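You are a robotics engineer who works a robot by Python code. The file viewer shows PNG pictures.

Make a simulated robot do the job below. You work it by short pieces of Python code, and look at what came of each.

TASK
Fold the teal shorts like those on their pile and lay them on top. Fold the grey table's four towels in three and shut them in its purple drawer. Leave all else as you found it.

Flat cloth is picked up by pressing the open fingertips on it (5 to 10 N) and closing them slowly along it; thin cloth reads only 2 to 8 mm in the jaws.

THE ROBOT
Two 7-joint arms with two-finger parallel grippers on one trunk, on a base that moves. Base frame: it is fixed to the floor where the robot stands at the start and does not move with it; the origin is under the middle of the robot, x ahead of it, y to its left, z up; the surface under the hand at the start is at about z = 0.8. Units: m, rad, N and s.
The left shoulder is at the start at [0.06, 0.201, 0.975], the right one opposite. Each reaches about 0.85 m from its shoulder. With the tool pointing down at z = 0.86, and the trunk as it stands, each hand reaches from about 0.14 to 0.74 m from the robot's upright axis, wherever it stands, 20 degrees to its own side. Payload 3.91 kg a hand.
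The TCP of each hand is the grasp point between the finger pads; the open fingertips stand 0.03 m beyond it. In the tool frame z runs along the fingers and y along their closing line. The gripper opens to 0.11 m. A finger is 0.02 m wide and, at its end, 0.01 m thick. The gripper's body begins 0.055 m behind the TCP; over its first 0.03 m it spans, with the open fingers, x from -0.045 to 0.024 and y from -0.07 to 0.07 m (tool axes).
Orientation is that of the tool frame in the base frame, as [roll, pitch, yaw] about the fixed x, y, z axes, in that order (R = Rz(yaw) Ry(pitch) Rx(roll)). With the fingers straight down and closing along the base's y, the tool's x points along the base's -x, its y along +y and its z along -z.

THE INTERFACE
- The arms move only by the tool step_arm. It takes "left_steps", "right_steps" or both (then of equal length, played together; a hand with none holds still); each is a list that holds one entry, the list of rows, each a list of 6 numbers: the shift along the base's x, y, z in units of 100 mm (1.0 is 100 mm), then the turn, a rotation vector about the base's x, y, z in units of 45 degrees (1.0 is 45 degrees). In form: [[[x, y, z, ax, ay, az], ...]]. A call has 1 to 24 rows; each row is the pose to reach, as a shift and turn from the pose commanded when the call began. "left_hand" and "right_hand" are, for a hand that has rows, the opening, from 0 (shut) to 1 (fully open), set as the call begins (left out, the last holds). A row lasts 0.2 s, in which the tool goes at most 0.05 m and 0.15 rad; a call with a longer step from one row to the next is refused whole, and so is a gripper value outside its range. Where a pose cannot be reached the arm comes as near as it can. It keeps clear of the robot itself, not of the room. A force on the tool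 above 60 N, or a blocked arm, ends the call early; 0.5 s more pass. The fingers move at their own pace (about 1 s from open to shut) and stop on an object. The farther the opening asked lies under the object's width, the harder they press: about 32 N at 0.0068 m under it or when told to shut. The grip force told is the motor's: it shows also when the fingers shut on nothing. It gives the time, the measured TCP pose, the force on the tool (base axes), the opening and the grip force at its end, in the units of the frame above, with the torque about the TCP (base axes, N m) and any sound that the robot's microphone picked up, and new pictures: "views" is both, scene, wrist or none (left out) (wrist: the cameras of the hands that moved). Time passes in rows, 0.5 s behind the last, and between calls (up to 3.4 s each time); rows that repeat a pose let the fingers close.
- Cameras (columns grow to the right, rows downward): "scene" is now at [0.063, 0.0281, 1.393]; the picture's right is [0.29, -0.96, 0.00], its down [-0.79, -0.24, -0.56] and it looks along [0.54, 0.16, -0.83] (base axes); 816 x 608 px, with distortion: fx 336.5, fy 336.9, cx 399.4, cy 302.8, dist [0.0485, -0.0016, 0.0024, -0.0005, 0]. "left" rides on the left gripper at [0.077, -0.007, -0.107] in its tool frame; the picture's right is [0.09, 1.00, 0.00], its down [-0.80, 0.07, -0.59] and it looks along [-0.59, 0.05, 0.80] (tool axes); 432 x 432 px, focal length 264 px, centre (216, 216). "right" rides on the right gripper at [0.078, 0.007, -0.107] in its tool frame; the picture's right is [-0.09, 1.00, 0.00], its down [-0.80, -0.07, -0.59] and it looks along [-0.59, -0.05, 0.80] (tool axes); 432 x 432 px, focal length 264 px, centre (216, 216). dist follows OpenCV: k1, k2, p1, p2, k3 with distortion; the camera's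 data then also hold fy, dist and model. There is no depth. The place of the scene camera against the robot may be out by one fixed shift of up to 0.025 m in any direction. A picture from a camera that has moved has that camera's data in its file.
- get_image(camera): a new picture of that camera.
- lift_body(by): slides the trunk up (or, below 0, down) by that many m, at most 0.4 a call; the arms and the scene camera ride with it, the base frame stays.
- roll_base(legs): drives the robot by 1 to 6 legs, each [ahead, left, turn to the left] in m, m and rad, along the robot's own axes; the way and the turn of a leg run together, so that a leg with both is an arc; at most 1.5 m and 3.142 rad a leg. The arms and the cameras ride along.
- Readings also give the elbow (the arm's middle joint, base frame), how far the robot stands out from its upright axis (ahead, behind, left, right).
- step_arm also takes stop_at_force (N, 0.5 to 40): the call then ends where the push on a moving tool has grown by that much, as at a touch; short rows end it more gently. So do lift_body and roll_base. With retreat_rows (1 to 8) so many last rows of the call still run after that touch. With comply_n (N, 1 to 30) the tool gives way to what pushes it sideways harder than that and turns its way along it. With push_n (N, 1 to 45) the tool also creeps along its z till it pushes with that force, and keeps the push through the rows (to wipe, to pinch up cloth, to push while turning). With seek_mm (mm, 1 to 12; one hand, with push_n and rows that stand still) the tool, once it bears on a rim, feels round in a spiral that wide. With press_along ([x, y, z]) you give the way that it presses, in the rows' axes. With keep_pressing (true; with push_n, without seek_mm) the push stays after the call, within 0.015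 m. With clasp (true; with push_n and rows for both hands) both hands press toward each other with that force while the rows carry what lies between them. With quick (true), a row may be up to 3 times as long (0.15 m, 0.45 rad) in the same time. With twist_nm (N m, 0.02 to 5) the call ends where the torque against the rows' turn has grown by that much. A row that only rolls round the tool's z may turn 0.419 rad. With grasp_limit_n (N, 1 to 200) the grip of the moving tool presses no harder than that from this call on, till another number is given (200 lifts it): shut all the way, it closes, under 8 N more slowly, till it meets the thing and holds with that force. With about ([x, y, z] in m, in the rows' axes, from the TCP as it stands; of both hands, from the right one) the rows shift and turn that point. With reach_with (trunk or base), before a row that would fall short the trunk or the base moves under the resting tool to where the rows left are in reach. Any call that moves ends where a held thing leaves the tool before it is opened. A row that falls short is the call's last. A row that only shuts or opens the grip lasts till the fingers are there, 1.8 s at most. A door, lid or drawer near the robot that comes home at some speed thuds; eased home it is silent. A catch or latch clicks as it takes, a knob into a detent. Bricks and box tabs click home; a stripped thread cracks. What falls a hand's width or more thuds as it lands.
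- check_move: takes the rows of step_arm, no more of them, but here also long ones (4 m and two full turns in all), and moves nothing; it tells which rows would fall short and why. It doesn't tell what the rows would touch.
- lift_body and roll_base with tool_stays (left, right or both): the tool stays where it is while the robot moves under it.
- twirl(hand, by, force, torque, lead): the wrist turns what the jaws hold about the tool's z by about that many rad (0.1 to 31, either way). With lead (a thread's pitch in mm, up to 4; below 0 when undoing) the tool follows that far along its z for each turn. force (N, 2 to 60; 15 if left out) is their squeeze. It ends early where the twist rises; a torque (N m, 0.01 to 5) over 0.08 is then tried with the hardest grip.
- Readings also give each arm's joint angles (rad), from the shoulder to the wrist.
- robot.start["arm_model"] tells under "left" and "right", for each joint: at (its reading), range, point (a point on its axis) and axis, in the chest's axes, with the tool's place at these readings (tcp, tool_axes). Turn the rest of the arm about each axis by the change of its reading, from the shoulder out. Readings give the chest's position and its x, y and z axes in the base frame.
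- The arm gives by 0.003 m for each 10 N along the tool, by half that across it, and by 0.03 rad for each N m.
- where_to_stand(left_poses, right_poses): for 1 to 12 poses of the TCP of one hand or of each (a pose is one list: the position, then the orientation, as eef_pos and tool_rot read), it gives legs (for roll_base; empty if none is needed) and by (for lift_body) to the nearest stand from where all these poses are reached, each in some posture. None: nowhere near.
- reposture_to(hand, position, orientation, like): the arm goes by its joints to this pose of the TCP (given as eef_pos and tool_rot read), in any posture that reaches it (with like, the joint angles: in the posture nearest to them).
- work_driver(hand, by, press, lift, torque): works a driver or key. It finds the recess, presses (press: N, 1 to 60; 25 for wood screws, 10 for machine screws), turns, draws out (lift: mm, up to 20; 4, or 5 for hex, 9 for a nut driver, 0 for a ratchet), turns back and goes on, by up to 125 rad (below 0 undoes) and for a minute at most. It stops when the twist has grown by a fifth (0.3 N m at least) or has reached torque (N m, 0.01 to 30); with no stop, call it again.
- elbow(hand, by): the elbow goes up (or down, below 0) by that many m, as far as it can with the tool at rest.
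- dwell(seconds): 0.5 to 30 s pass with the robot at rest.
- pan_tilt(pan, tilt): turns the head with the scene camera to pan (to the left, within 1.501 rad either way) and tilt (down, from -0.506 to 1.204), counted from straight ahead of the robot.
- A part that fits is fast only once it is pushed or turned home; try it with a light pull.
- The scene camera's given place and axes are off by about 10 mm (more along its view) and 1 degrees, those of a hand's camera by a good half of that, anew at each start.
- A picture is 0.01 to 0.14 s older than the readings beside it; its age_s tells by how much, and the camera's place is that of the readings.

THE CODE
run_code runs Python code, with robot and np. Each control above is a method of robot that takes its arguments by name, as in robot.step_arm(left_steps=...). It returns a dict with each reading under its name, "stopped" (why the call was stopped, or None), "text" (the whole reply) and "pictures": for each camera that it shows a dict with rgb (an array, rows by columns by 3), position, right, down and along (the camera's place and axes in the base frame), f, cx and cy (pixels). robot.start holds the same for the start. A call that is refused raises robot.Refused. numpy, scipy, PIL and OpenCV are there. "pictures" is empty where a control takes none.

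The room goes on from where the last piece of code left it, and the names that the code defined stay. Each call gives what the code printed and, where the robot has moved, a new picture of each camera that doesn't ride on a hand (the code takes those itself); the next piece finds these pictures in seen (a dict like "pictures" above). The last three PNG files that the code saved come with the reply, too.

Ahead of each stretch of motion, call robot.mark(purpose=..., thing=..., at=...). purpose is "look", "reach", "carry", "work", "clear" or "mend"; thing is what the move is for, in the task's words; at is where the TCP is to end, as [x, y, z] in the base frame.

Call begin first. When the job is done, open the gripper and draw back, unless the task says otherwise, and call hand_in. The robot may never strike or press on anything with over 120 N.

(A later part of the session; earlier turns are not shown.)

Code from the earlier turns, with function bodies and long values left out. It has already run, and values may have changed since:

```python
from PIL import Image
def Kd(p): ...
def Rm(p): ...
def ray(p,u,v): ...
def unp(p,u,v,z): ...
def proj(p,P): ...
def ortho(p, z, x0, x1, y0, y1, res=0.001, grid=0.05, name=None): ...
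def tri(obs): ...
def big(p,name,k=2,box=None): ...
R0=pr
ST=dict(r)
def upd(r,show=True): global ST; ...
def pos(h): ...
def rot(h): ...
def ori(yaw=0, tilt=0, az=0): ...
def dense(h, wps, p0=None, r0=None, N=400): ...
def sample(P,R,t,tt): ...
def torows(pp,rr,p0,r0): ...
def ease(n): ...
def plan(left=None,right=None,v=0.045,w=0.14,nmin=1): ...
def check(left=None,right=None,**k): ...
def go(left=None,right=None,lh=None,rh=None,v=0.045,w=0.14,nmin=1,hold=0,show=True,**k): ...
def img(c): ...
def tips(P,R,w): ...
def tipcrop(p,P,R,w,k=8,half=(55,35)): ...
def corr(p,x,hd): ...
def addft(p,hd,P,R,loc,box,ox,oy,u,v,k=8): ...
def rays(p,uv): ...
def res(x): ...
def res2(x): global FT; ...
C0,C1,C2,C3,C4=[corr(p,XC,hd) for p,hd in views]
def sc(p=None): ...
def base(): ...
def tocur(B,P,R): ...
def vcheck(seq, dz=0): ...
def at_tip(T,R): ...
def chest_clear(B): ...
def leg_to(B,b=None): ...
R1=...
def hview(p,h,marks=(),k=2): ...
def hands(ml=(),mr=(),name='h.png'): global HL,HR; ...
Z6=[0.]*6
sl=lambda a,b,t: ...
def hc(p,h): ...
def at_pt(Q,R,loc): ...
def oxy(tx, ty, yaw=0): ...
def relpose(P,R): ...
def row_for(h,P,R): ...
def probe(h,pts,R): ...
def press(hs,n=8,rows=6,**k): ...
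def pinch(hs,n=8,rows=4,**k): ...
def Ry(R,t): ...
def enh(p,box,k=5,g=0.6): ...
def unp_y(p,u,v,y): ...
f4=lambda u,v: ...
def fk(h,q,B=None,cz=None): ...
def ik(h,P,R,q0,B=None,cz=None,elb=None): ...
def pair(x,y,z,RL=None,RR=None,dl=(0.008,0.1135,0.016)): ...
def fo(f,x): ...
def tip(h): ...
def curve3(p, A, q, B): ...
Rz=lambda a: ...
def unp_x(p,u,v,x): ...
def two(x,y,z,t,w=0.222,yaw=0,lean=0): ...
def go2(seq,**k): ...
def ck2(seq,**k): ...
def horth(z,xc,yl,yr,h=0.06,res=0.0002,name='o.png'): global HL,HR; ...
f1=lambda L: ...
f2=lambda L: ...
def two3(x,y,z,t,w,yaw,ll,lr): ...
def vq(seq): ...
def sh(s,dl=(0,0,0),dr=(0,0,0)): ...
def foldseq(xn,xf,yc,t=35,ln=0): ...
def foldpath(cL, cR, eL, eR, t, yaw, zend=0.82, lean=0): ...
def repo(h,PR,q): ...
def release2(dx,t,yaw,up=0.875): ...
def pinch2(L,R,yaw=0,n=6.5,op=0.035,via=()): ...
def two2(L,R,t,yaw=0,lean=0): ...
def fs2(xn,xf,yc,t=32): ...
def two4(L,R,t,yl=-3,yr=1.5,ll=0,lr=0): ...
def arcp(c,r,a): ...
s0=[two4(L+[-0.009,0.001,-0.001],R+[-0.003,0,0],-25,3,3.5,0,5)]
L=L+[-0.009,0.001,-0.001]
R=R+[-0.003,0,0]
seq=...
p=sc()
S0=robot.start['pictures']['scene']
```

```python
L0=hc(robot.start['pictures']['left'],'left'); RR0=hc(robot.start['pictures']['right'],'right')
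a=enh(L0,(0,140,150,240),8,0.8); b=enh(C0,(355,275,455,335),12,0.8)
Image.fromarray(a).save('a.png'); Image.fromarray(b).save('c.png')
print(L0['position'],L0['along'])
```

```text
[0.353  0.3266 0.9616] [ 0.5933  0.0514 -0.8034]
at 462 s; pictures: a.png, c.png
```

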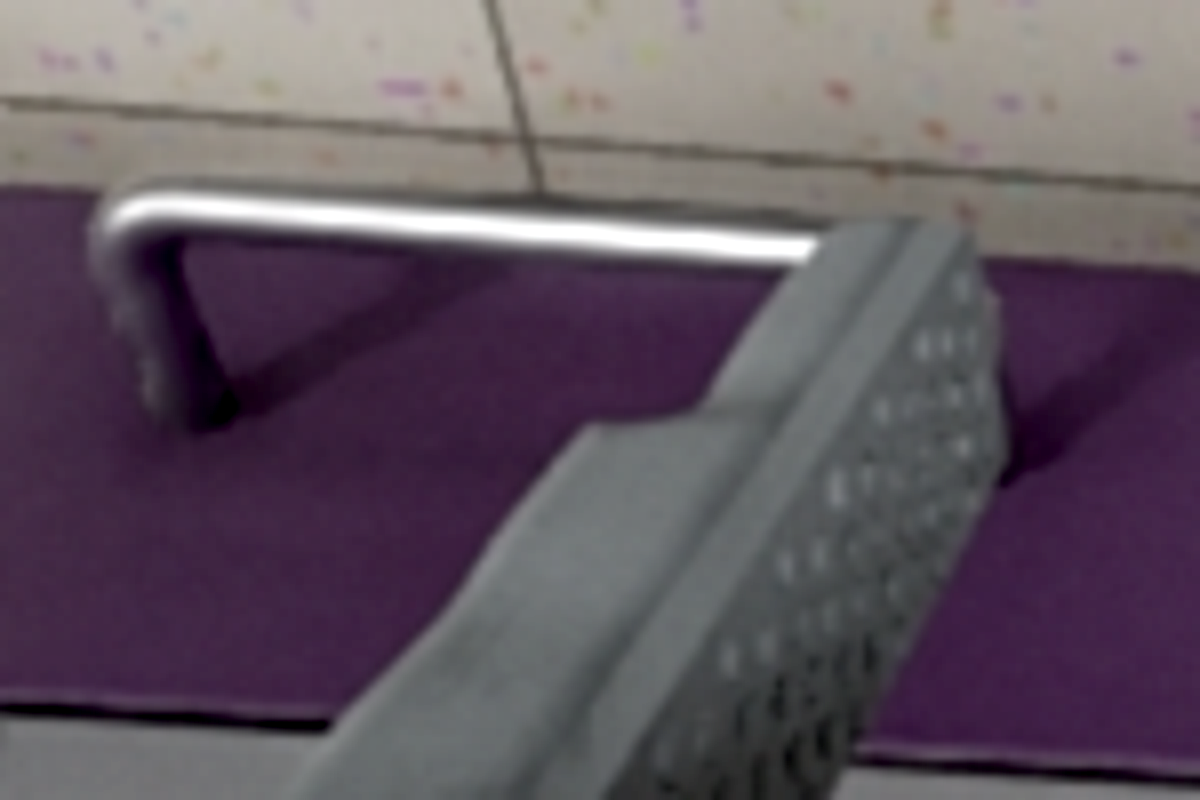

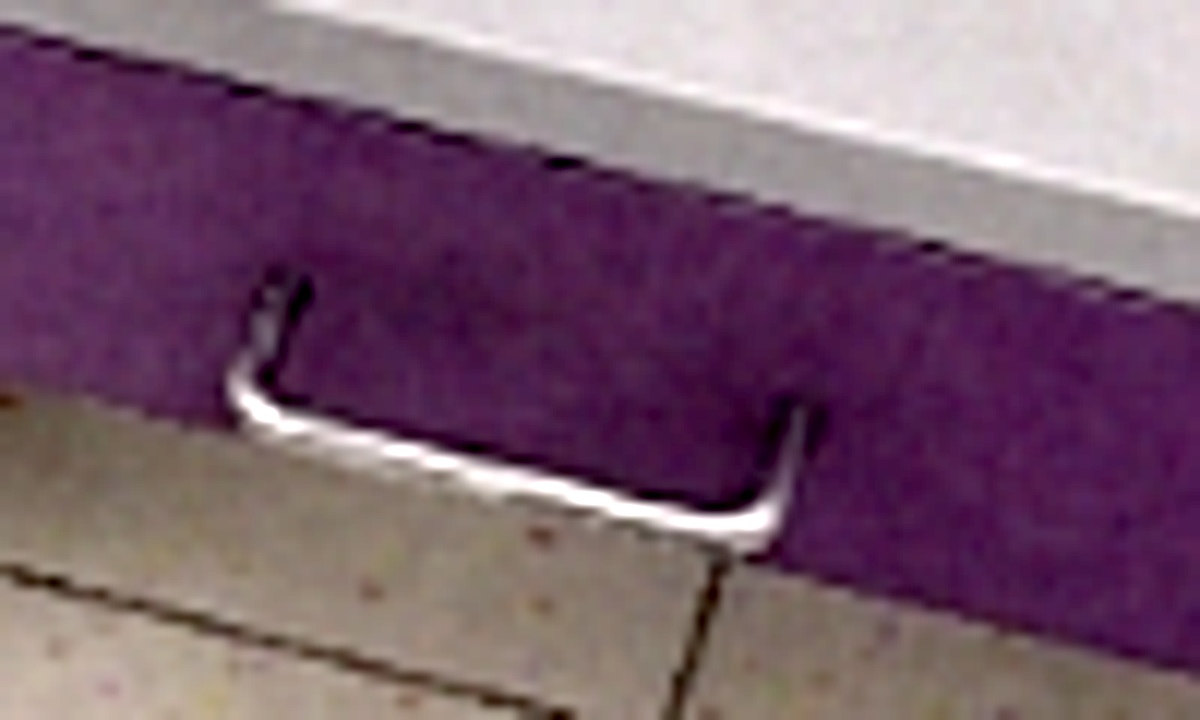

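```python
fL=lambda u,v:(L0,u/8-.5,140+v/8-.5); fS=lambda u,v:(C0,355+u/12-.5,275+v/12-.5)
print('right foot',tri([fL(195,405),fS(800,418)]))
print('right bend',tri([fL(130,210),fS(768,535)]))
P,_=tri([fL(130,210),fS(768,535)])
print('left bend',unp(*fS(240,410),P[2]),'left foot',unp(*fS(288,285),P[2]))
print('front lower right',tri([(RR0,634-432,114),(C0,1019/2,688/2)]))
print('front lower left',tri([(L0,299,185),(C0,605/2,585/2)]))
for x in(0.52,0.53):
    print(x,unp_x(C0,1046/2,634/2,x),unp_x(C0,1019/2,688/2,x),unp_x(C0,605/2,585/2,x),unp_x(*fS(600,165),x), unp_x(*fS(600,75),x))
```

```text
right foot (array([0.52067917, 0.12267239, 0.70297345]), [array([-0.1,  1.4]), array([-0.2,  0.6])])
right bend (array([0.49280223, 0.12204862, 0.70025924]), [array([-0.2,  1.8]), array([-0.3,  0.7])])
left bend [0.49335112 0.2342989  0.70025924] left foot [0.52620123 0.23518138 0.70025924]
front lower right (array([ 0.51744091, -0.09930429,  0.65688458]), [array([-2.5, -0.7]), array([-1.2, -0.7])])
front lower left (array([0.49307723, 0.43309797, 0.69110342]), [array([-0.3,  0.6]), array([-0.2,  0.2])])
0.52 [ 0.52       -0.10136504  0.77250372] [ 0.52       -0.10322892  0.65095547] [0.52       0.45762977 0.64806756] [0.52       0.1647569  0.77556958] [0.52       0.16476352 0.80304578]
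0.53 [ 0.53       -0.10429128  0.75883363] [ 0.53      -0.1061964  0.6345964] [0.53       0.46707003 0.6316446 ] [0.53       0.167718   0.76196731] [0.53       0.16772477 0.79005136]
at 462 s; pictures: none, as the robot has not moved
```

```python
HB=np.array([0.491,0.178,0.703])
def hpose(x,p=50,d=0.012,h='left',y=0.178,z=0.703):
    R=Ry(oxy(0,0,-90 if h=='left' else 90),p); f=R.apply([0,0,1])
    return at_tip(np.array([x,y,z])+d*f,R)
for B in([0,-0.22,0],[-0.05,-0.2,0],[-0.1,-0.15,0]):
  for q0 in([0.3,1.0,0.3,2.0,0,-0.6,-1.5],[0.3,1.0,0.3,2.0,-2.5,0.6,1.0]):
    q=np.array(q0);print(B,q0)
    for x in(0.42,0.491,0.4,0.3,0.2,0.13):
        P,R=hpose(x); q,e,el=ik('left',P,R,q,B,1.125); print('  ',x,np.round(q,2),round(e,4),np.round(el,2))
# probe the room under the trunk
b=base()
for xr in(0.25,0.15,0.1,0.05,0.0,-0.05,-0.1):
    for yr in (0.0,):
        R=fo([-0.3,-1,-0.3],[0,0,-1]); P,R=at_tip([xr,yr,0.68],R)
        w=robot.where_to_stand(left_poses=[[float(x) for x in np.r_[P+[b[0],b[1],0],R.as_euler('xyz')]]])
        print(xr,yr,w['text'])
```

```text
[0, -0.22, 0] [0.3, 1.0, 0.3, 2.0, 0, -0.6, -1.5]
   0.42 [ 0.8   1.24 -0.21  1.86 -0.71 -1.   -1.78] 0.0 [0.28 0.23 1.15]
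   0.491 [ 0.7   1.25 -0.15  1.7  -0.65 -0.83 -1.72] 0.0 [0.31 0.21 1.16]
   0.4 [ 0.83  1.24 -0.22  1.89 -0.74 -1.04 -1.8 ] 0.0 [0.28 0.24 1.15]
   0.3 [ 1.01  1.27 -0.34  2.01 -0.91 -1.25 -1.89] 0.0 [0.23 0.27 1.13]
   0.2 [ 1.21  1.34 -0.48  2.03 -1.12 -1.42 -1.97] 0.0 [0.18 0.3  1.09]
   0.13 [ 1.36  1.38 -0.59  1.98 -1.27 -1.52 -2.  ] 0.0 [0.13 0.31 1.07]
[0, -0.22, 0] [0.3, 1.0, 0.3, 2.0, -2.5, 0.6, 1.0]
   0.42 [ 1.85  1.76  1.04  1.86 -2.86  0.41 -0.86] 0.0 [-0.03  0.26  0.96]
   0.491 [ 1.63  1.77  1.1   1.7  -2.79  0.45 -0.84] 0.0 [0.04 0.27 0.95]
   0.4 [ 1.92  1.76  1.03  1.89 -2.86  0.39 -0.9 ] 0.0 [-0.05  0.25  0.96]
   0.3 [ 2.23  1.7   0.92  2.01 -2.86  0.24 -1.04] 0.0 [-0.14  0.21  0.99]
   0.2 [ 2.25  1.39  0.57  2.03 -1.55 -0.33 -2.29] 0.0 [-0.15  0.24  1.09]
   0.13 [ 2.25  1.27  0.35  1.98 -1.85 -0.58 -2.01] 0.0 [-0.14  0.25  1.13]
[-0.05, -0.2, 0] [0.3, 1.0, 0.3, 2.0, 0, -0.6, -1.5]
   0.42 [ 0.7   1.26 -0.16  1.79 -0.6  -0.91 -1.78] 0.0 [0.26 0.23 1.15]
   0.491 [ 0.62  1.28 -0.11  1.6  -0.55 -0.73 -1.72] 0.0 [0.27 0.21 1.15]
   0.4 [ 0.73  1.25 -0.17  1.83 -0.62 -0.96 -1.8 ] 0.0 [0.25 0.24 1.15]
   0.3 [ 0.88  1.28 -0.27  2.   -0.76 -1.19 -1.89] 0.0 [0.22 0.27 1.13]
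   0.2 [ 1.08  1.34 -0.41  2.08 -0.96 -1.39 -1.98] 0.0 [0.17 0.3  1.1 ]
   0.13 [ 1.23  1.4  -0.52  2.06 -1.12 -1.5  -2.03] 0.0 [0.12 0.32 1.07]
[-0.05, -0.2, 0] [0.3, 1.0, 0.3, 2.0, -2.5, 0.6, 1.0]
   0.42 [ 1.7   1.82  1.09  1.79 -2.86  0.5  -0.84] 0.0 [-0.03  0.28  0.94]
   0.491 [ 1.48  1.81  1.15  1.6  -2.78  0.5  -0.82] 0.0 [0.04 0.28 0.94]
   0.4 [ 1.77  1.83  1.08  1.83 -2.86  0.5  -0.88] 0.0 [-0.05  0.27  0.94]
   0.3 [ 2.11  1.81  0.98  2.   -2.86  0.39 -1.05] 0.0 [-0.16  0.24  0.95]
   0.2 [ 2.25  1.57  0.82  2.05 -2.86  0.14 -0.99] 0.0104 [-0.2   0.25  1.04]
   0.13 [ 2.25  1.37  0.47  2.06 -1.56 -0.43 -2.32] 0.0 [-0.2   0.27  1.1 ]
[-0.1, -0.15, 0] [0.3, 1.0, 0.3, 2.0, 0, -0.6, -1.5]
   0.42 [ 0.54  1.31 -0.12  1.73 -0.4  -0.86 -1.82] 0.0 [0.24 0.24 1.15]
   0.491 [ 0.47  1.34 -0.09  1.52 -0.37 -0.67 -1.78] 0.0 [0.25 0.22 1.15]
   0.4 [ 0.56  1.3  -0.13  1.79 -0.42 -0.92 -1.84] 0.0 [0.24 0.24 1.15]
   0.3 [ 0.69  1.33 -0.21  2.01 -0.53 -1.19 -1.91] 0.0 [0.21 0.27 1.13]
   0.2 [ 0.86  1.42 -0.34  2.14 -0.71 -1.44 -2.  ] 0.0 [0.18 0.31 1.09]
   0.13 [ 1.01  1.5  -0.47  2.16 -0.87 -1.6  -2.07] 0.0 [0.14 0.33 1.05]
[-0.1, -0.15, 0] [0.3, 1.0, 0.3, 2.0, -2.5, 0.6, 1.0]
   0.42 [ 1.59  2.04  1.24  1.73 -2.86  0.67 -1.  ] 0.0 [-0.04  0.28  0.88]
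   0.491 [ 1.35  2.02  1.33  1.52 -2.79  0.64 -0.99] 0.0 [0.03 0.28 0.89]
   0.4 [ 1.66  2.06  1.22  1.79 -2.86  0.67 -1.05] 0.0001 [-0.07  0.28  0.87]
   0.3 [ 2.04  2.06  1.07  2.01 -2.86  0.61 -1.2 ] 0.0007 [-0.17  0.25  0.88]
   0.2 [ 2.25  1.82  0.88  2.12 -2.86  0.4  -1.14] 0.007 [-0.24  0.26  0.96]
   0.13 [ 2.25  1.56  0.75  2.13 -2.86  0.21 -1.01] 0.0185 [-0.25  0.3   1.04]
0.25 0.0 legs: []
by: 0.0
0.15 0.0 legs: []
by: 0.0
0.1 0.0 legs: []
by: 0.0
0.05 0.0 legs: []
by: 0.0
0.0 0.0 legs: []
by: 0.0
-0.05 0.0 legs: []
by: 0.0
-0.1 0.0 legs: [[-0.075, 0.0, 0.0]]
by: 0.0
at 462 s; pictures: scene
```

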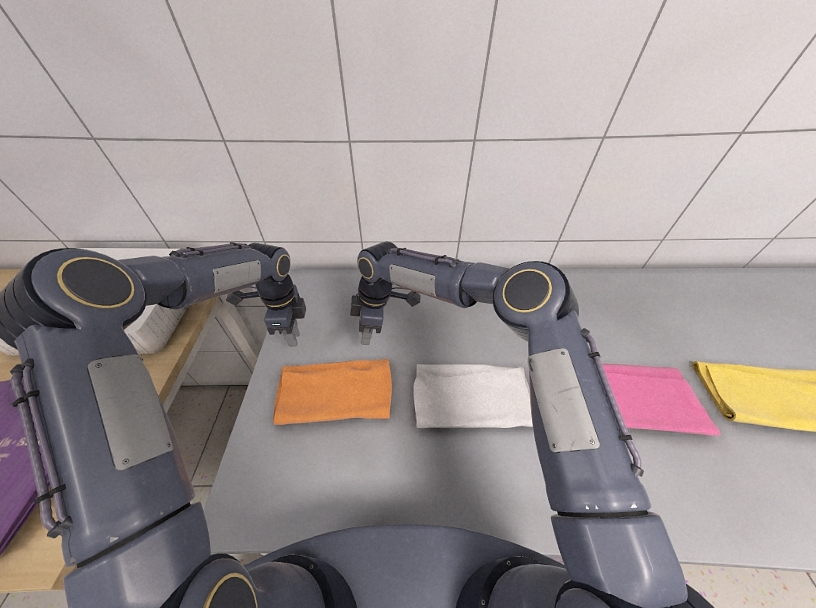

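```python
robot.mark(purpose='reach',thing='purple drawer',at=[0.48,0.178,0.715])
r=upd(robot.roll_base(legs=[leg_to([-0.05,-0.2,0])]))
D0=sc(r['pictures']['scene'])
big(D0,'s.png',2)
print(ST['left_joint angles'],ST['right_joint angles'])
```

```text
t 465.4 stopped None base [-0.0563, -0.1972, 0.003] chest z 1.125
  left [0.5067, 0.0701, 0.9098] [-3.072, 0.0, 1.618] F [0.2, 0.1, 1.0] w 0.0195 g 0.1 el [0.264, 0.149, 1.28]
  right [0.5107, -0.1072, 0.91] [3.079, 0.204, -1.527] F [-0.5, 0.2, -0.1] w 0.0202 g 0.0 el [0.329, -0.375, 1.206]
[0.305, 0.955, 0.318, 1.283, -0.705, 1.082, -1.236] [-0.152, 1.368, 0.623, 0.951, -0.808, 1.164, -0.829]
at 465 s; pictures: scene, s.png
```

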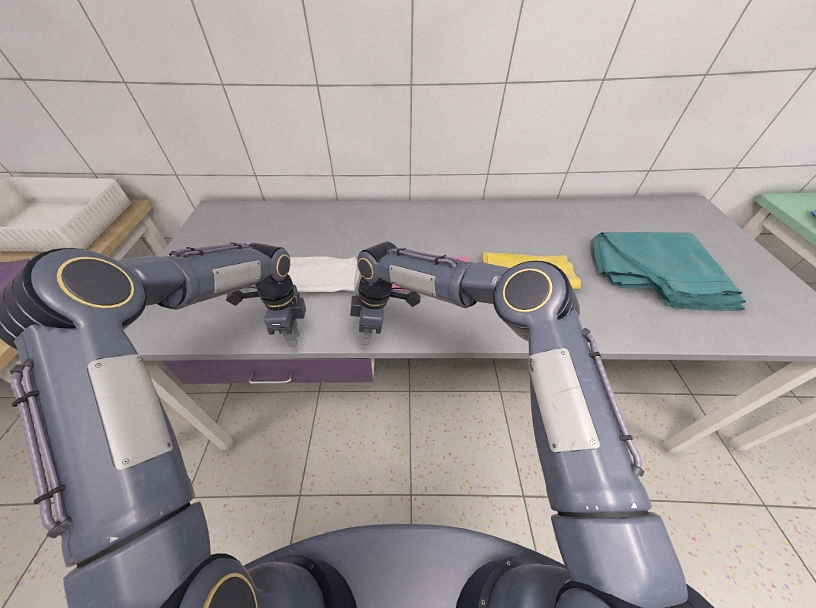

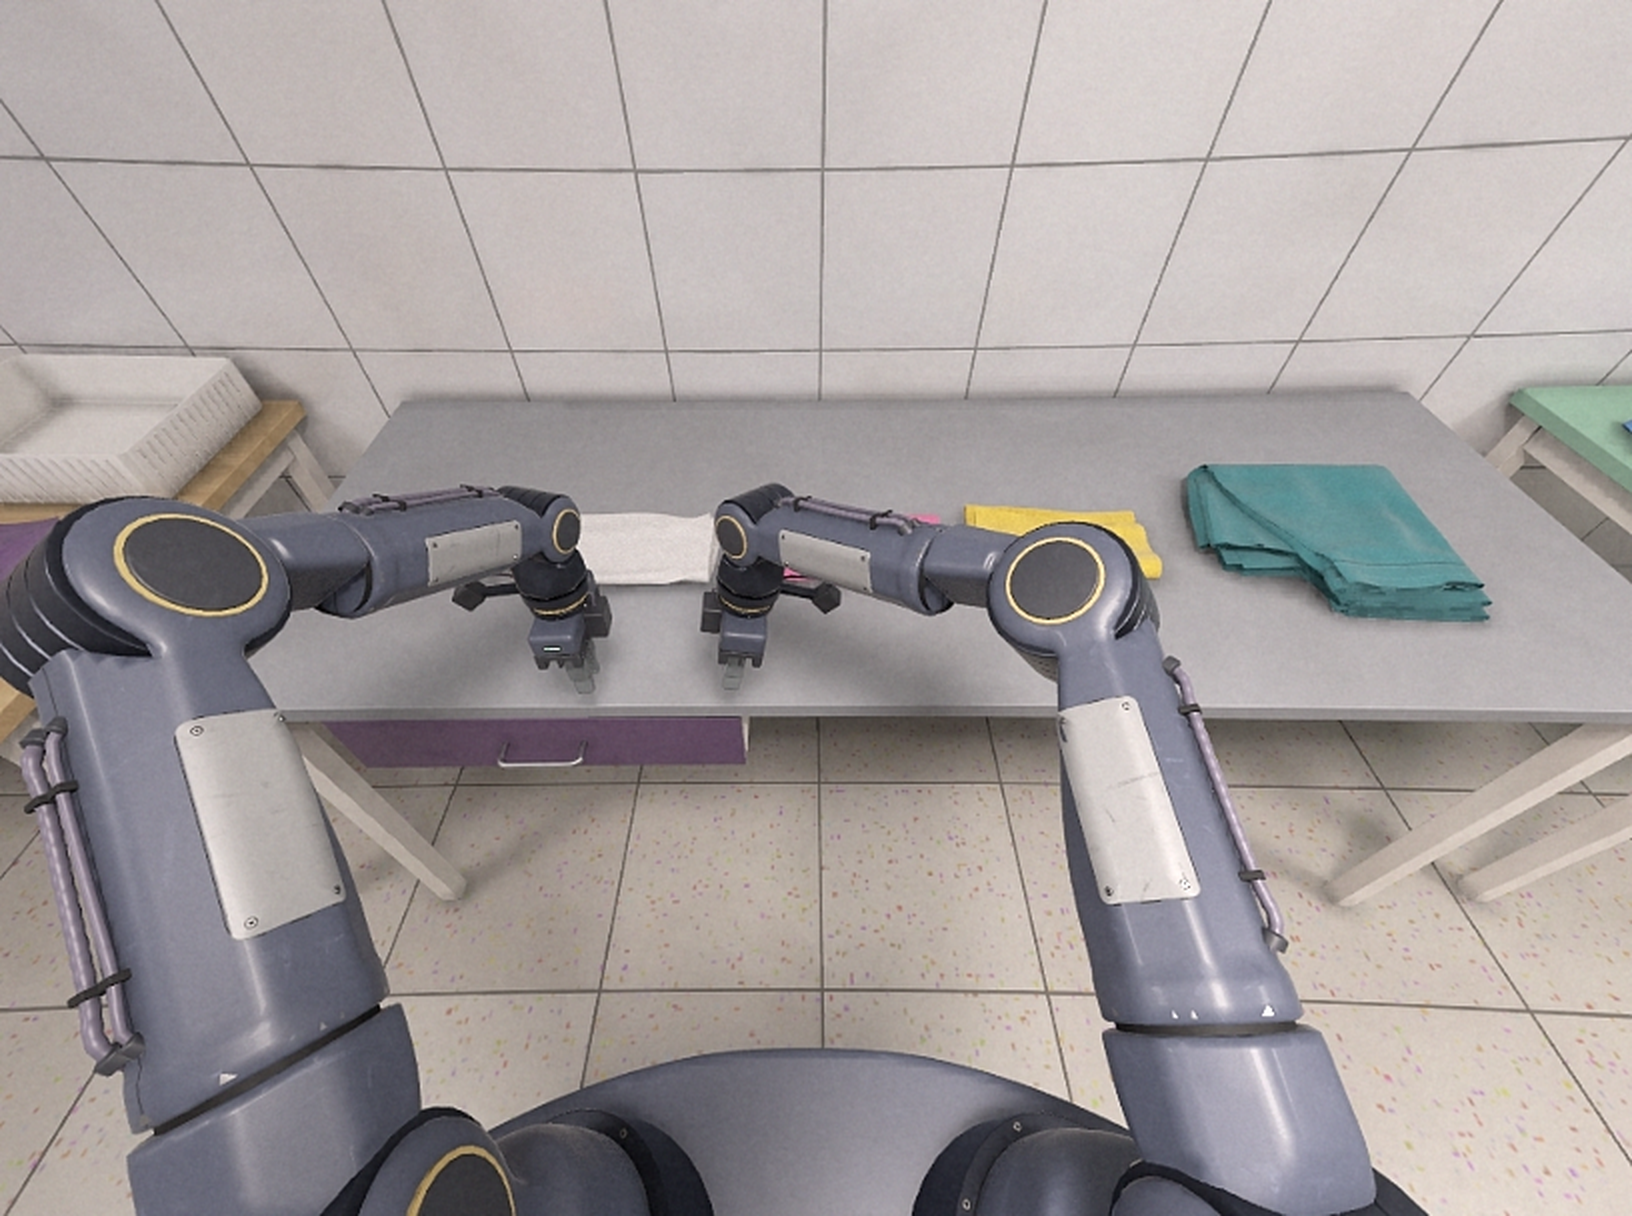

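```python
Image.fromarray(enh(D0,(235,350,315,400),14,0.8)).save('c.png')
print(proj(D0,[[0.492,0.122,0.703],[0.492,0.2345,0.703],[0.521,0.122,0.703],[0.521,0.2345,0.703]]))
q0=np.array(ST['left_joint angles'])
def pre(p=55,back=0.06,z=0.703,x=0.491):
    P,R=hpose(x,p,z=z); return P-back*R.apply([0,0,1]),R
PRE=pre()
q1,e,el=ik('left',PRE[0],PRE[1],np.array([0.55,1.15,-0.05,1.7,-0.55,-0.85,-1.7])); print(np.round(q1,2),e,el)
for s in np.linspace(0,1,11):
    P,R,pts=fk('left',q0+(q1-q0)*s); print(round(s,1),np.round(P+R.apply([0,0,.03]),3),np.round(R.apply([0,0,1]),2),np.round(pts[3],2))
```

```text
[[290.21946263 381.13236012]
 [249.56734567 381.5372691 ]
 [292.55786447 371.92261979]
 [252.7724039  372.2863736 ]]
[ 0.65  1.2  -0.14  1.8  -0.59 -0.95 -1.76] 7.716122680260822e-09 [0.252623   0.22631139 1.17341024]
0.0 [0.503 0.069 0.882] [-0.07 -0.   -1.  ] [0.27 0.15 1.28]
0.1 [0.512 0.074 0.846] [ 0.03 -0.05 -1.  ] [0.27 0.16 1.27]
0.2 [0.517 0.08  0.815] [ 0.13 -0.09 -0.99] [0.27 0.16 1.26]
0.3 [0.519 0.087 0.788] [ 0.23 -0.12 -0.97] [0.27 0.17 1.25]
0.4 [0.519 0.096 0.765] [ 0.32 -0.14 -0.94] [0.27 0.18 1.24]
0.5 [0.515 0.105 0.748] [ 0.42 -0.15 -0.9 ] [0.27 0.19 1.23]
0.6 [0.509 0.117 0.735] [ 0.51 -0.15 -0.85] [0.27 0.2  1.22]
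0.7 [0.499 0.13  0.727] [ 0.6  -0.13 -0.79] [0.26 0.2  1.21]
0.8 [0.487 0.145 0.724] [ 0.68 -0.1  -0.72] [0.26 0.21 1.2 ]
0.9 [0.471 0.161 0.725] [ 0.76 -0.06 -0.65] [0.26 0.22 1.18]
1.0 [0.452 0.178 0.731] [ 0.82 -0.   -0.57] [0.25 0.23 1.17]
at 465 s; pictures: c.png
```

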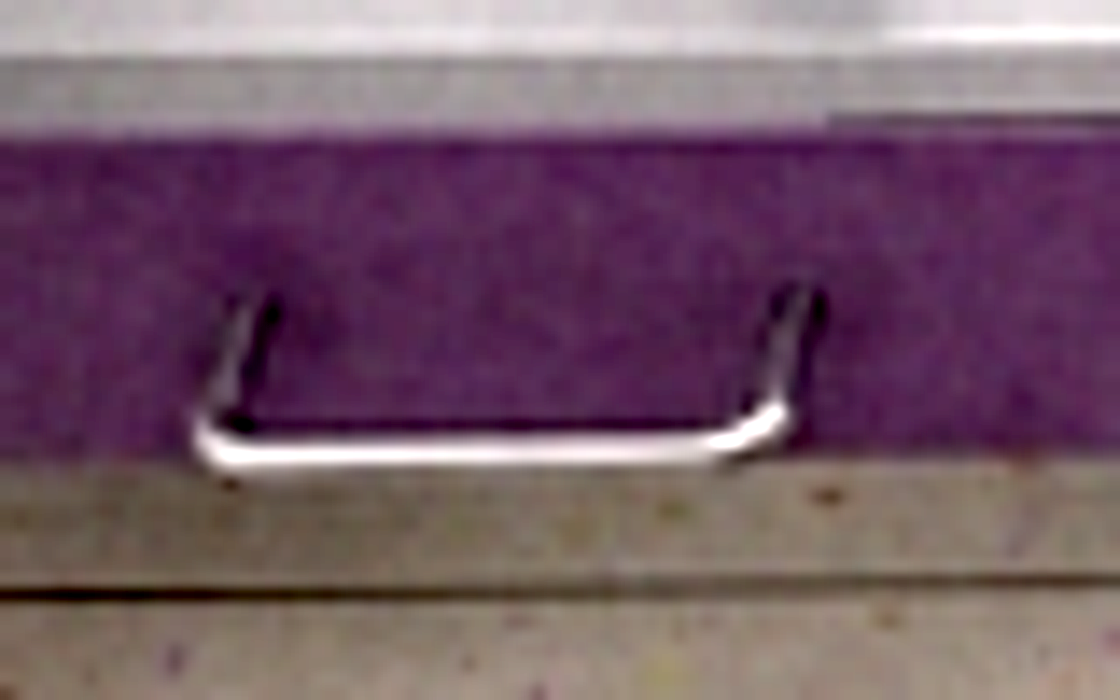

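```python
for back in(0.12,0.15,0.18):
    PRE=pre(55,back)
    q1,e,el=ik('left',PRE[0],PRE[1],np.array([0.55,1.1,-0.05,1.9,-0.55,-0.95,-1.7])); print(back,np.round(q1,2),e,el)
    for s in np.linspace(0,1,11):
        P,R,pts=fk('left',q0+(q1-q0)*s); print('  ',round(s,1),np.round(P+R.apply([0,0,.03]),3),np.round(P+R.apply([0,0.07,-.055]),3),np.round(P+R.apply([0,-0.07,-.055]),3))
```

```text
0.12 [ 0.68  1.09 -0.19  2.   -0.64 -1.05 -1.79] 9.799460597746502e-09 [0.23520309 0.23585565 1.2052078 ]
   0.0 [0.503 0.069 0.882] [0.579 0.073 0.962] [0.439 0.066 0.971]
   0.1 [0.507 0.077 0.846] [0.575 0.081 0.933] [0.435 0.079 0.929]
   0.2 [0.508 0.084 0.815] [0.567 0.091 0.908] [0.428 0.092 0.89 ]
   0.3 [0.505 0.093 0.79 ] [0.554 0.101 0.888] [0.418 0.104 0.856]
   0.4 [0.499 0.101 0.769] [0.537 0.111 0.872] [0.405 0.115 0.826]
   0.5 [0.489 0.111 0.755] [0.517 0.122 0.861] [0.391 0.125 0.801]
   0.6 [0.477 0.122 0.746] [0.494 0.133 0.854] [0.374 0.136 0.781]
   0.7 [0.462 0.134 0.742] [0.467 0.145 0.852] [0.356 0.146 0.767]
   0.8 [0.445 0.147 0.744] [0.438 0.156 0.854] [0.336 0.156 0.758]
   0.9 [0.425 0.162 0.752] [0.406 0.168 0.86 ] [0.315 0.167 0.754]
   1.0 [0.403 0.178 0.765] [0.373 0.178 0.871] [0.293 0.178 0.756]
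0.15 [ 0.71  1.04 -0.22  2.09 -0.68 -1.1  -1.8 ] 1.4845611585984157e-08 [0.22339389 0.2417966  1.21990196]
   0.0 [0.503 0.069 0.882] [0.579 0.073 0.962] [0.439 0.066 0.971]
   0.1 [0.505 0.079 0.846] [0.573 0.083 0.933] [0.433 0.081 0.929]
   0.2 [0.503 0.088 0.816] [0.562 0.093 0.909] [0.423 0.096 0.891]
   0.3 [0.498 0.097 0.79 ] [0.547 0.104 0.889] [0.41  0.109 0.857]
   0.4 [0.488 0.107 0.771] [0.527 0.115 0.874] [0.395 0.121 0.828]
   0.5 [0.476 0.116 0.758] [0.504 0.126 0.864] [0.377 0.132 0.804]
   0.6 [0.461 0.126 0.751] [0.477 0.137 0.859] [0.358 0.142 0.786]
   0.7 [0.443 0.137 0.75 ] [0.448 0.148 0.859] [0.337 0.151 0.774]
   0.8 [0.424 0.15  0.755] [0.417 0.159 0.864] [0.315 0.16  0.768]
   0.9 [0.402 0.163 0.766] [0.383 0.169 0.874] [0.292 0.169 0.768]
   1.0 [0.378 0.178 0.782] [0.348 0.178 0.888] [0.268 0.178 0.774]
0.18 [ 0.74  0.99 -0.24  2.17 -0.73 -1.13 -1.82] 2.0261262818776566e-08 [0.21023785 0.2474621  1.23420323]
   0.0 [0.503 0.069 0.882] [0.579 0.073 0.962] [0.439 0.066 0.971]
   0.1 [0.503 0.081 0.846] [0.571 0.085 0.933] [0.431 0.084 0.929]
   0.2 [0.499 0.093 0.816] [0.558 0.097 0.909] [0.419 0.1   0.891]
   0.3 [0.49  0.104 0.791] [0.539 0.109 0.889] [0.403 0.115 0.858]
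   0.4 [0.478 0.114 0.773] [0.517 0.12  0.875] [0.385 0.128 0.83 ]
   0.5 [0.462 0.123 0.761] [0.49  0.131 0.867] [0.364 0.14  0.807]
   0.6 [0.444 0.133 0.755] [0.461 0.142 0.864] [0.341 0.149 0.791]
   0.7 [0.423 0.143 0.757] [0.429 0.152 0.866] [0.317 0.157 0.782]
   0.8 [0.402 0.153 0.765] [0.395 0.161 0.874] [0.293 0.164 0.778]
   0.9 [0.378 0.165 0.779] [0.36  0.17  0.887] [0.268 0.171 0.782]
   1.0 [0.353 0.178 0.799] [0.324 0.178 0.905] [0.244 0.178 0.791]
at 465 s; pictures: none, as the robot has not moved
```

```python
W1=at_tip([0.425,0.125,0.845],Ry(oxy(0,0,-90),12))
qa,e,el=ik('left',W1[0],W1[1],q0); print(np.round(qa,2),el)
PRE=pre(55,0.06)
q1,e,el=ik('left',PRE[0],PRE[1],np.array([0.55,1.15,-0.05,1.7,-0.55,-0.85,-1.7]))
check([W1])
go([W1],lh=0.034/0.11)
qa=np.array(ST['left_joint angles']);print(qa)
T=[]
for s in np.linspace(0,1,11):
    P,R,pts=fk('left',qa+(q1-qa)*s); T.append(P+R.apply([0,0,.03])); print('  ',round(s,1),np.round(T[-1],3))
if max(t[0] for t in T)<0.475 and max(t[0] for t in T if t[2]<0.73 or t is T[-1])<0.462: repo('left',PRE,q1)
HL=img('left'); Image.fromarray(hview(HL,'left',[[0.491,0.122,0.703],[0.491,0.2345,0.703],[0.521,0.122,0.703],[0.521,0.2345,0.703]],3)).save('h.png')
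```

```text
[ 0.45  0.73  0.15  1.83 -0.96  0.42 -1.11] [0.20463846 0.18256722 1.32902679]
n 3 every row is in reach
t 466.4 stopped None base [-0.0562, -0.1971, 0.003] chest z 1.125
  left [0.4183, 0.1248, 0.8747] [2.934, 0.0, 1.572] F [0.4, 0.4, 1.1] w 0.0346 g 0.1 el [0.2021, 0.183, 1.33]
  right [0.5109, -0.1072, 0.9099] [3.077, 0.204, -1.527] F [-0.4, 0.3, -0.4] w 0.0202 g 0.0 el [0.329, -0.375, 1.206]
  ! left joints allow a turn about the tool's z of: [2.094, -5.934]
[ 0.456  0.719  0.159  1.843 -0.976  0.428 -1.087]
   0.0 [0.423 0.125 0.847]
   0.1 [0.431 0.117 0.827]
   0.2 [0.438 0.113 0.81 ]
   0.3 [0.446 0.111 0.795]
   0.4 [0.452 0.112 0.781]
   0.5 [0.457 0.117 0.769]
   0.6 [0.461 0.124 0.759]
   0.7 [0.462 0.135 0.75 ]
   0.8 [0.461 0.147 0.742]
   0.9 [0.458 0.162 0.735]
   1.0 [0.452 0.178 0.731]
t 468.7 stopped None base [-0.0562, -0.1971, 0.003] chest z 1.1242
  left [0.427, 0.1779, 0.7473] [2.182, 0.003, 1.572] F [-0.1, -0.1, -1.1] w 0.0346 g 0.0 el [0.248, 0.23, 1.174]
  right [0.5109, -0.107, 0.9099] [3.077, 0.204, -1.527] F [-0.4, 0.3, -0.4] w 0.0202 g 0.1 el [0.329, -0.375, 1.206]
at 469 s; pictures: scene, h.png
```

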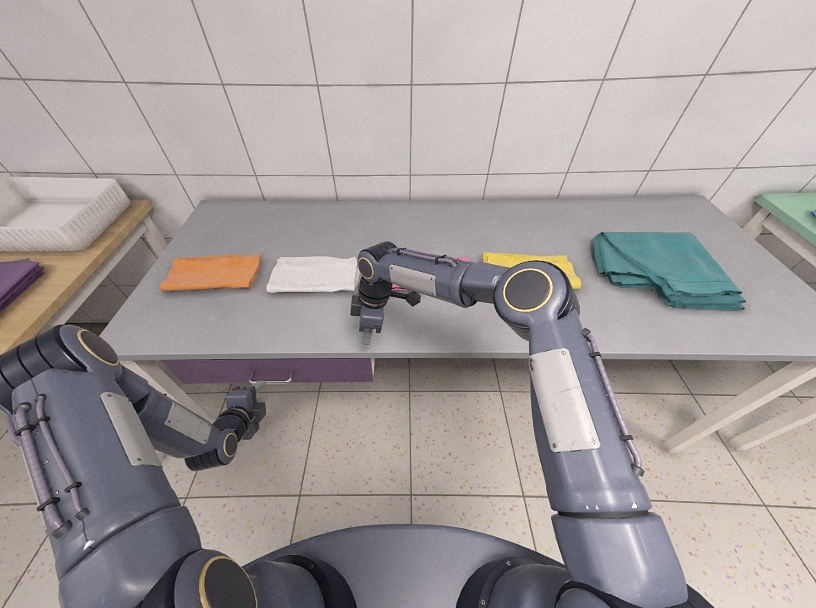

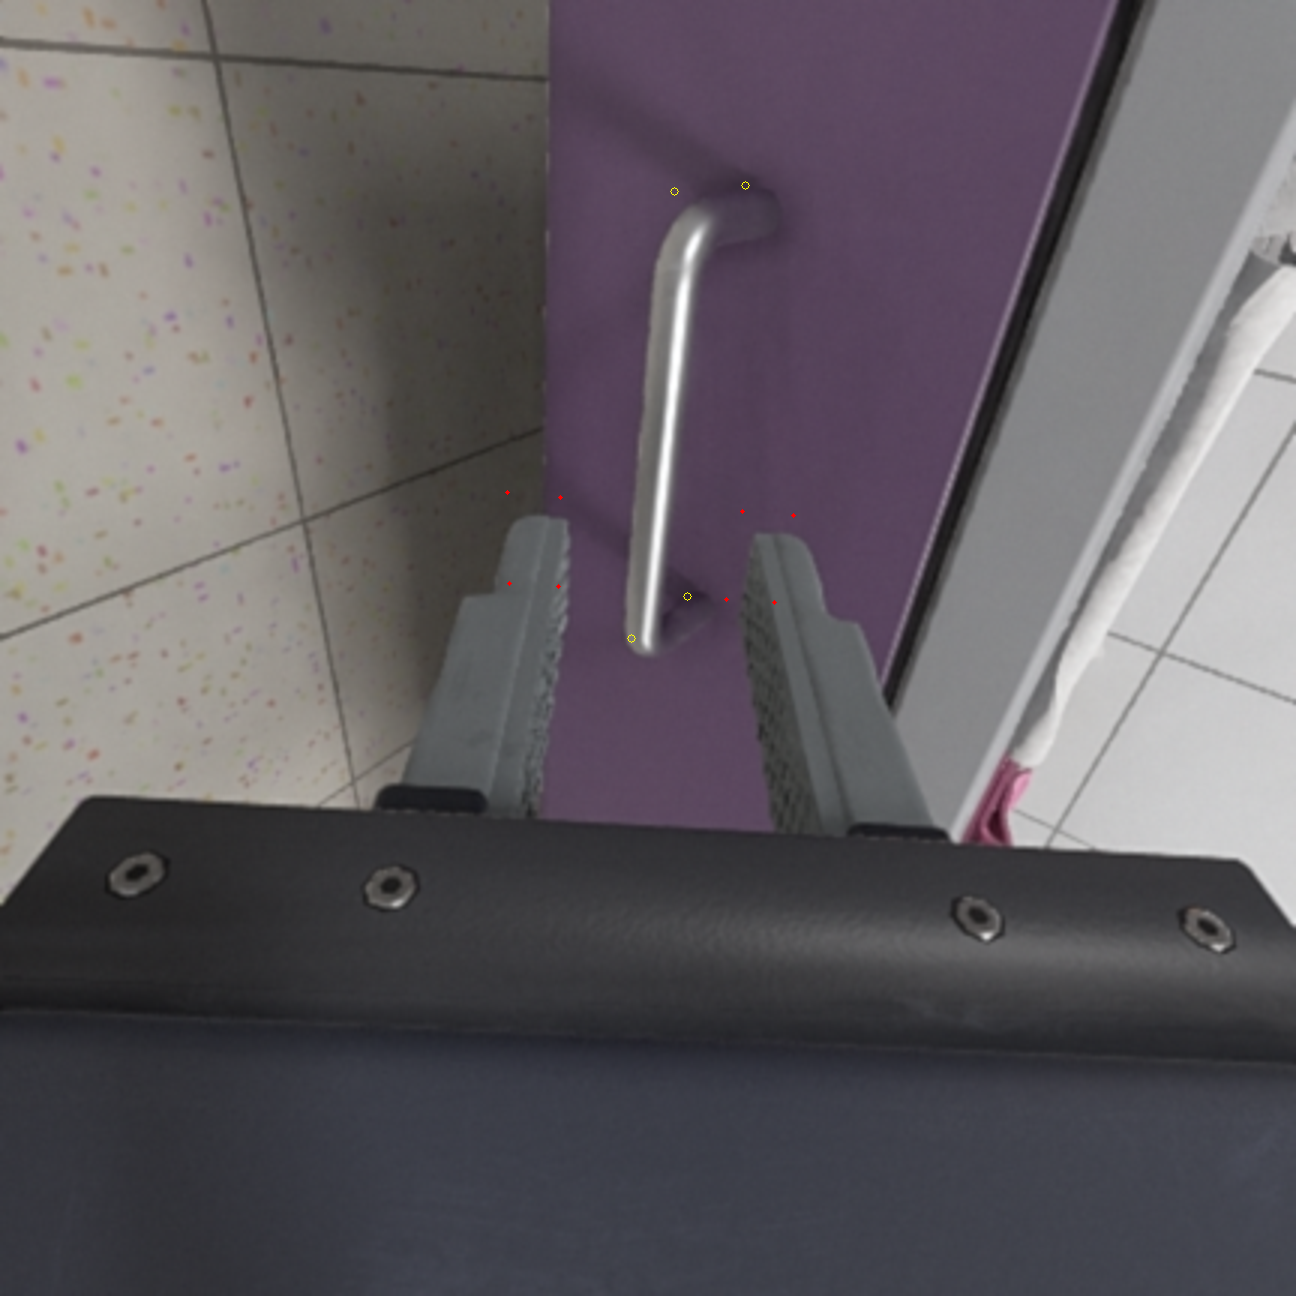

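```python
pl=hc(HL,'left'); fH=lambda u,v:(pl,u/3-.5,v/3-.5); fD=lambda u,v:(D0,235+u/14-.5,350+v/14-.5)
print('L bend',tri([fH(683,216),fD(210,450),fS(240,410)]))
print('L foot',tri([fH(762,208),fD(255,312),fS(288,285)]))
print('R bend',tri([fH(643,650),fD(775,445),fS(768,535),fL(130,210)]))
print('R foot',tri([fH(697,613),fD(802,305),fS(800,418),fL(195,405)]))
# bar alone, from the known post spacing
for y,(u,v) in((0.234,(683,216)),(0.122,(643,650))): print(unp_y(*fH(u,v),y))
```

```text
L bend (array([0.49062624, 0.23330559, 0.70464574]), [array([ 0.3, -0.1]), array([0.1, 0. ]), array([-0.1, -0. ])])
L foot (array([0.52152194, 0.23355785, 0.70606651]), [array([0.1, 0.1]), array([ 0.1, -0.2]), array([-0.1,  0.2])])
R bend (array([0.4919779 , 0.12284456, 0.70277244]), [array([-1.7,  0.1]), array([ 0.1, -0.1]), array([-0.6,  0.4]), array([-1.1,  2.2])])
R foot (array([0.52049467, 0.1232003 , 0.70467016]), [array([-0.2, -0.2]), array([0.2, 0.5]), array([-0.4,  0.2]), array([-0.5,  2. ])])
[0.48508683 0.234      0.70794573]
[0.49414786 0.122      0.70309575]
at 469 s; pictures: none, as the robot has not moved
```

```python
G=hpose(0.491,55,0.013,z=0.704)
go([G],v=0.025)
upd(robot.step_arm(left_steps=[[Z6]],left_hand=0))
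robot.mark(purpose='work',thing='purple drawer',at=[0.17,0.178,0.714])
r=upd(robot.step_arm(left_steps=[[[-0.05*i,0,0,0,0,0] for i in range(1,5)]],stop_at_force=25))
HL=img('left'); Image.fromarray(hview(HL,'left',[],2)).save('h.png')
```

```text
t 469.8 stopped None base [-0.0562, -0.1971, 0.003] chest z 1.1242
  left [0.4779, 0.178, 0.7142] [2.182, -0.003, 1.571] F [0.2, -0.1, -1.0] w 0.0346 g 0.0 el [0.266, 0.214, 1.14]
  right [0.5108, -0.107, 0.9099] [3.079, 0.204, -1.527] F [-0.4, 0.4, -0.4] w 0.0202 g 0.0 el [0.329, -0.375, 1.206]
  ! left joints allow a turn about the tool's z of: [2.443, -6.283]
t 470.8 stopped None base [-0.0562, -0.1971, 0.003] chest z 1.1242
  left [0.4774, 0.1778, 0.7136] [2.183, 0.0, 1.572] F [-0.6, -0.3, -1.0] w 0.0099 g 32.3 el [0.266, 0.214, 1.14]
  right [0.5109, -0.107, 0.9098] [3.077, 0.204, -1.527] F [-0.4, 0.4, -0.4] w 0.0202 g 0.1 el [0.329, -0.375, 1.206]
  ! left joints allow a turn about the tool's z of: [2.443, -6.283]
t 472.0 stopped None base [-0.0562, -0.1971, 0.003] chest z 1.1242
  left [0.4598, 0.1778, 0.7136] [2.182, 0.002, 1.574] F [5.2, -1.2, -0.6] w 0.0099 g 32.3 el [0.262, 0.219, 1.141]
  right [0.5111, -0.1071, 0.9099] [3.077, 0.204, -1.527] F [-0.4, 0.2, -0.2] w 0.0202 g 0.1 el [0.329, -0.375, 1.206]
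  ! left joints allow a turn about the tool's z of: [2.443, -6.283]
at 472 s; pictures: scene, h.png
```

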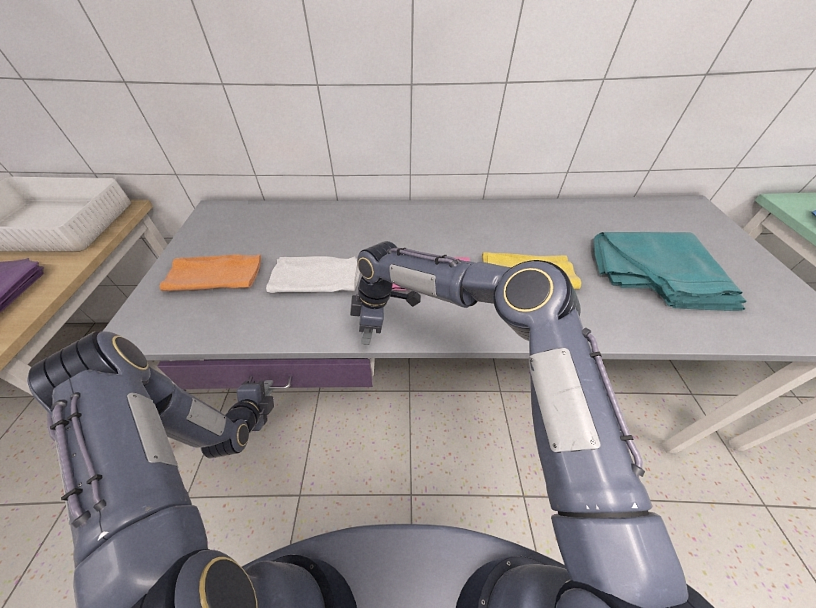

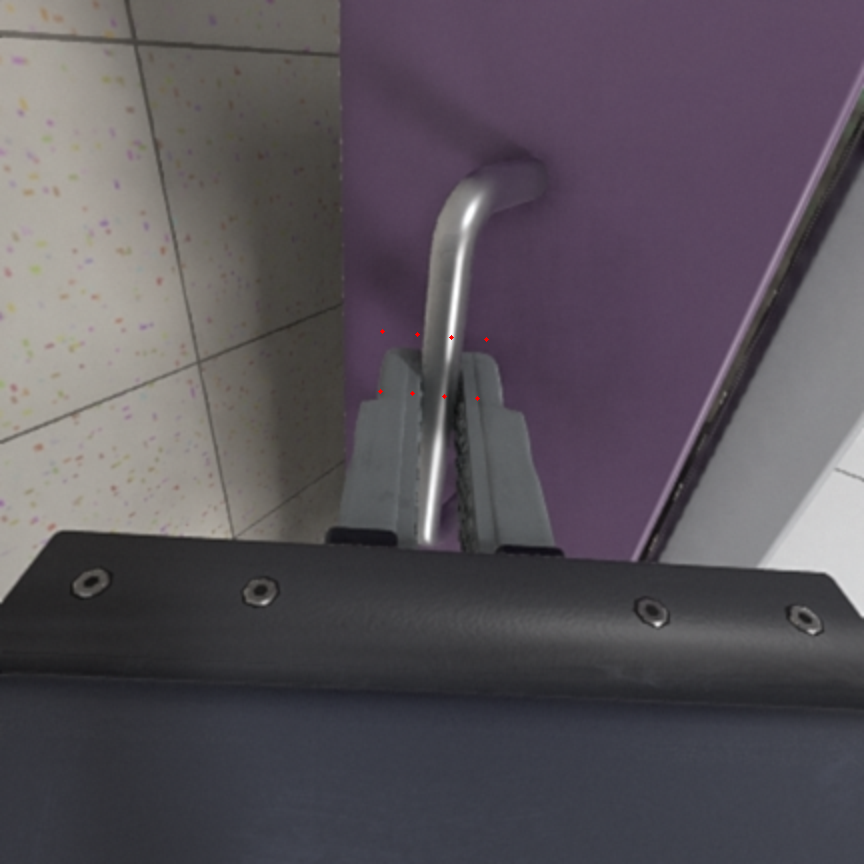

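```python
rows=[[-2.0*float(s),0,0,0,0,0] for s in ease(14)]
print(robot.check_move(left_steps=[[[-0.2*i,0,0,0,0,0] for i in range(1,19)]])['text'])
r=upd(robot.step_arm(left_steps=[rows],comply_n=8))
D1=sc(); big(D1,'s.png',2.5,(0,280,520,608))
HL=img('left'); Image.fromarray(hview(HL,'left',[],2)).save('h.png')
```

```text
every row is in reach
t 475.2 stopped None base [-0.0562, -0.1971, 0.003] chest z 1.1242
  left [0.2602, 0.1778, 0.7137] [2.176, 0.002, 1.573] F [4.9, -1.7, -0.5] w 0.0096 g 32.2 el [0.202, 0.275, 1.105]
  right [0.5109, -0.107, 0.9098] [3.077, 0.204, -1.527] F [-0.4, 0.2, -0.3] w 0.0202 g 0.2 el [0.329, -0.375, 1.205]
  ! left joints allow a turn about the tool's z of: [2.094, -6.283]
at 475 s; pictures: scene, s.png, h.png
```

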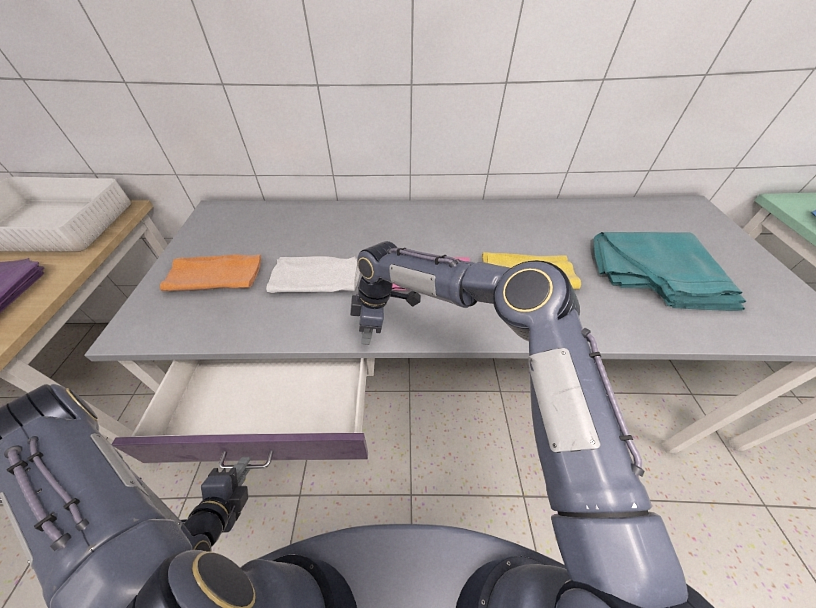

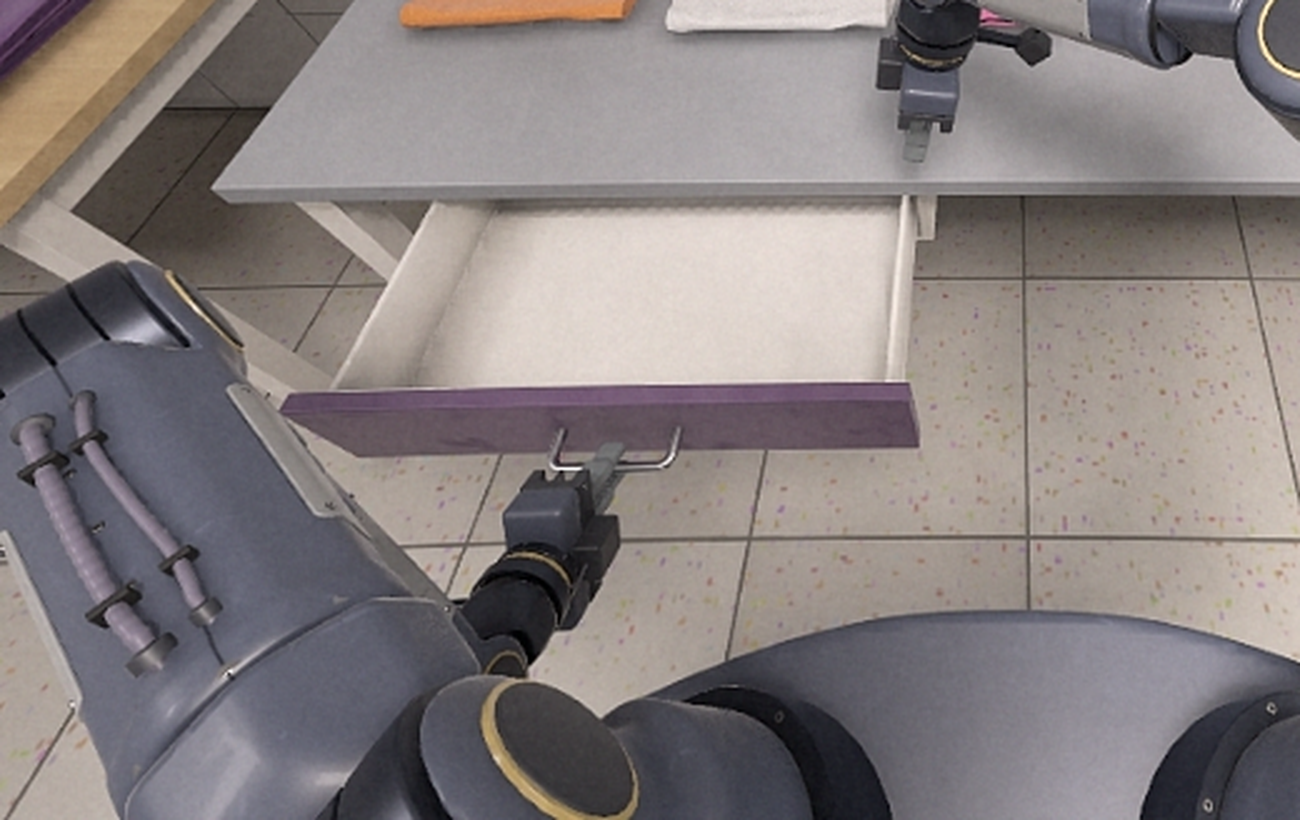

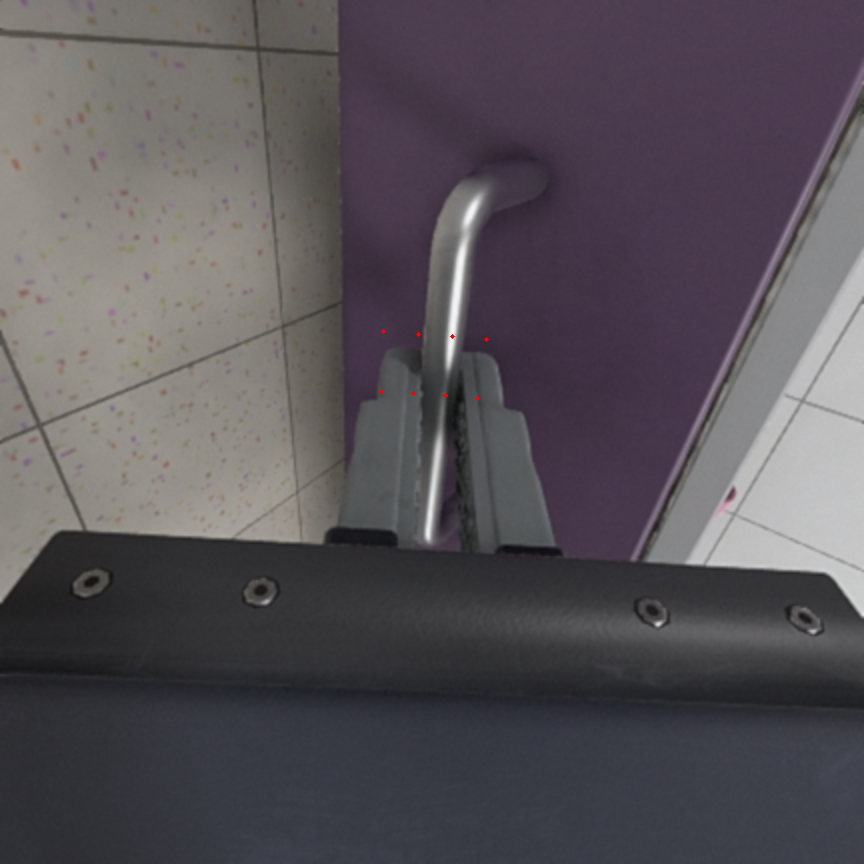

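```python
rows=[[-0.1*i,0,0,0,0,0] for i in range(1,20)]
print(robot.check_move(left_steps=[rows])['text'])
r=upd(robot.step_arm(left_steps=[rows],stop_at_force=7))
D1=sc(); big(D1,'s.png',2.5,(0,280,520,608))
```

```text
every row is in reach
t 481.8 stopped stopped in row 16 (left hand): the force on the tool changed by as much as was asked; the commanded pose now lies on the row's line, as far along as the tool got base [-0.0563, -0.1971, 0.005] chest z 1.1242
  left [0.1174, 0.1777, 0.7138] [2.173, 0.004, 1.574] F [2.1, -0.4, -0.8] w 0.0096 g 31.4 el [0.124, 0.31, 1.05]
  right [0.5107, -0.1068, 0.9098] [3.077, 0.204, -1.527] F [-0.3, 0.1, -0.1] w 0.0202 g 0.1 el [0.329, -0.375, 1.205]
  ! left joints allow a turn about the tool's z of: [1.222, -5.236]
  ! stopped in row 16 (left hand): the force on the tool changed by as much as was asked; the commanded pose now lies on the row's line, as far along as the tool got
at 482 s; pictures: scene, s.png
```

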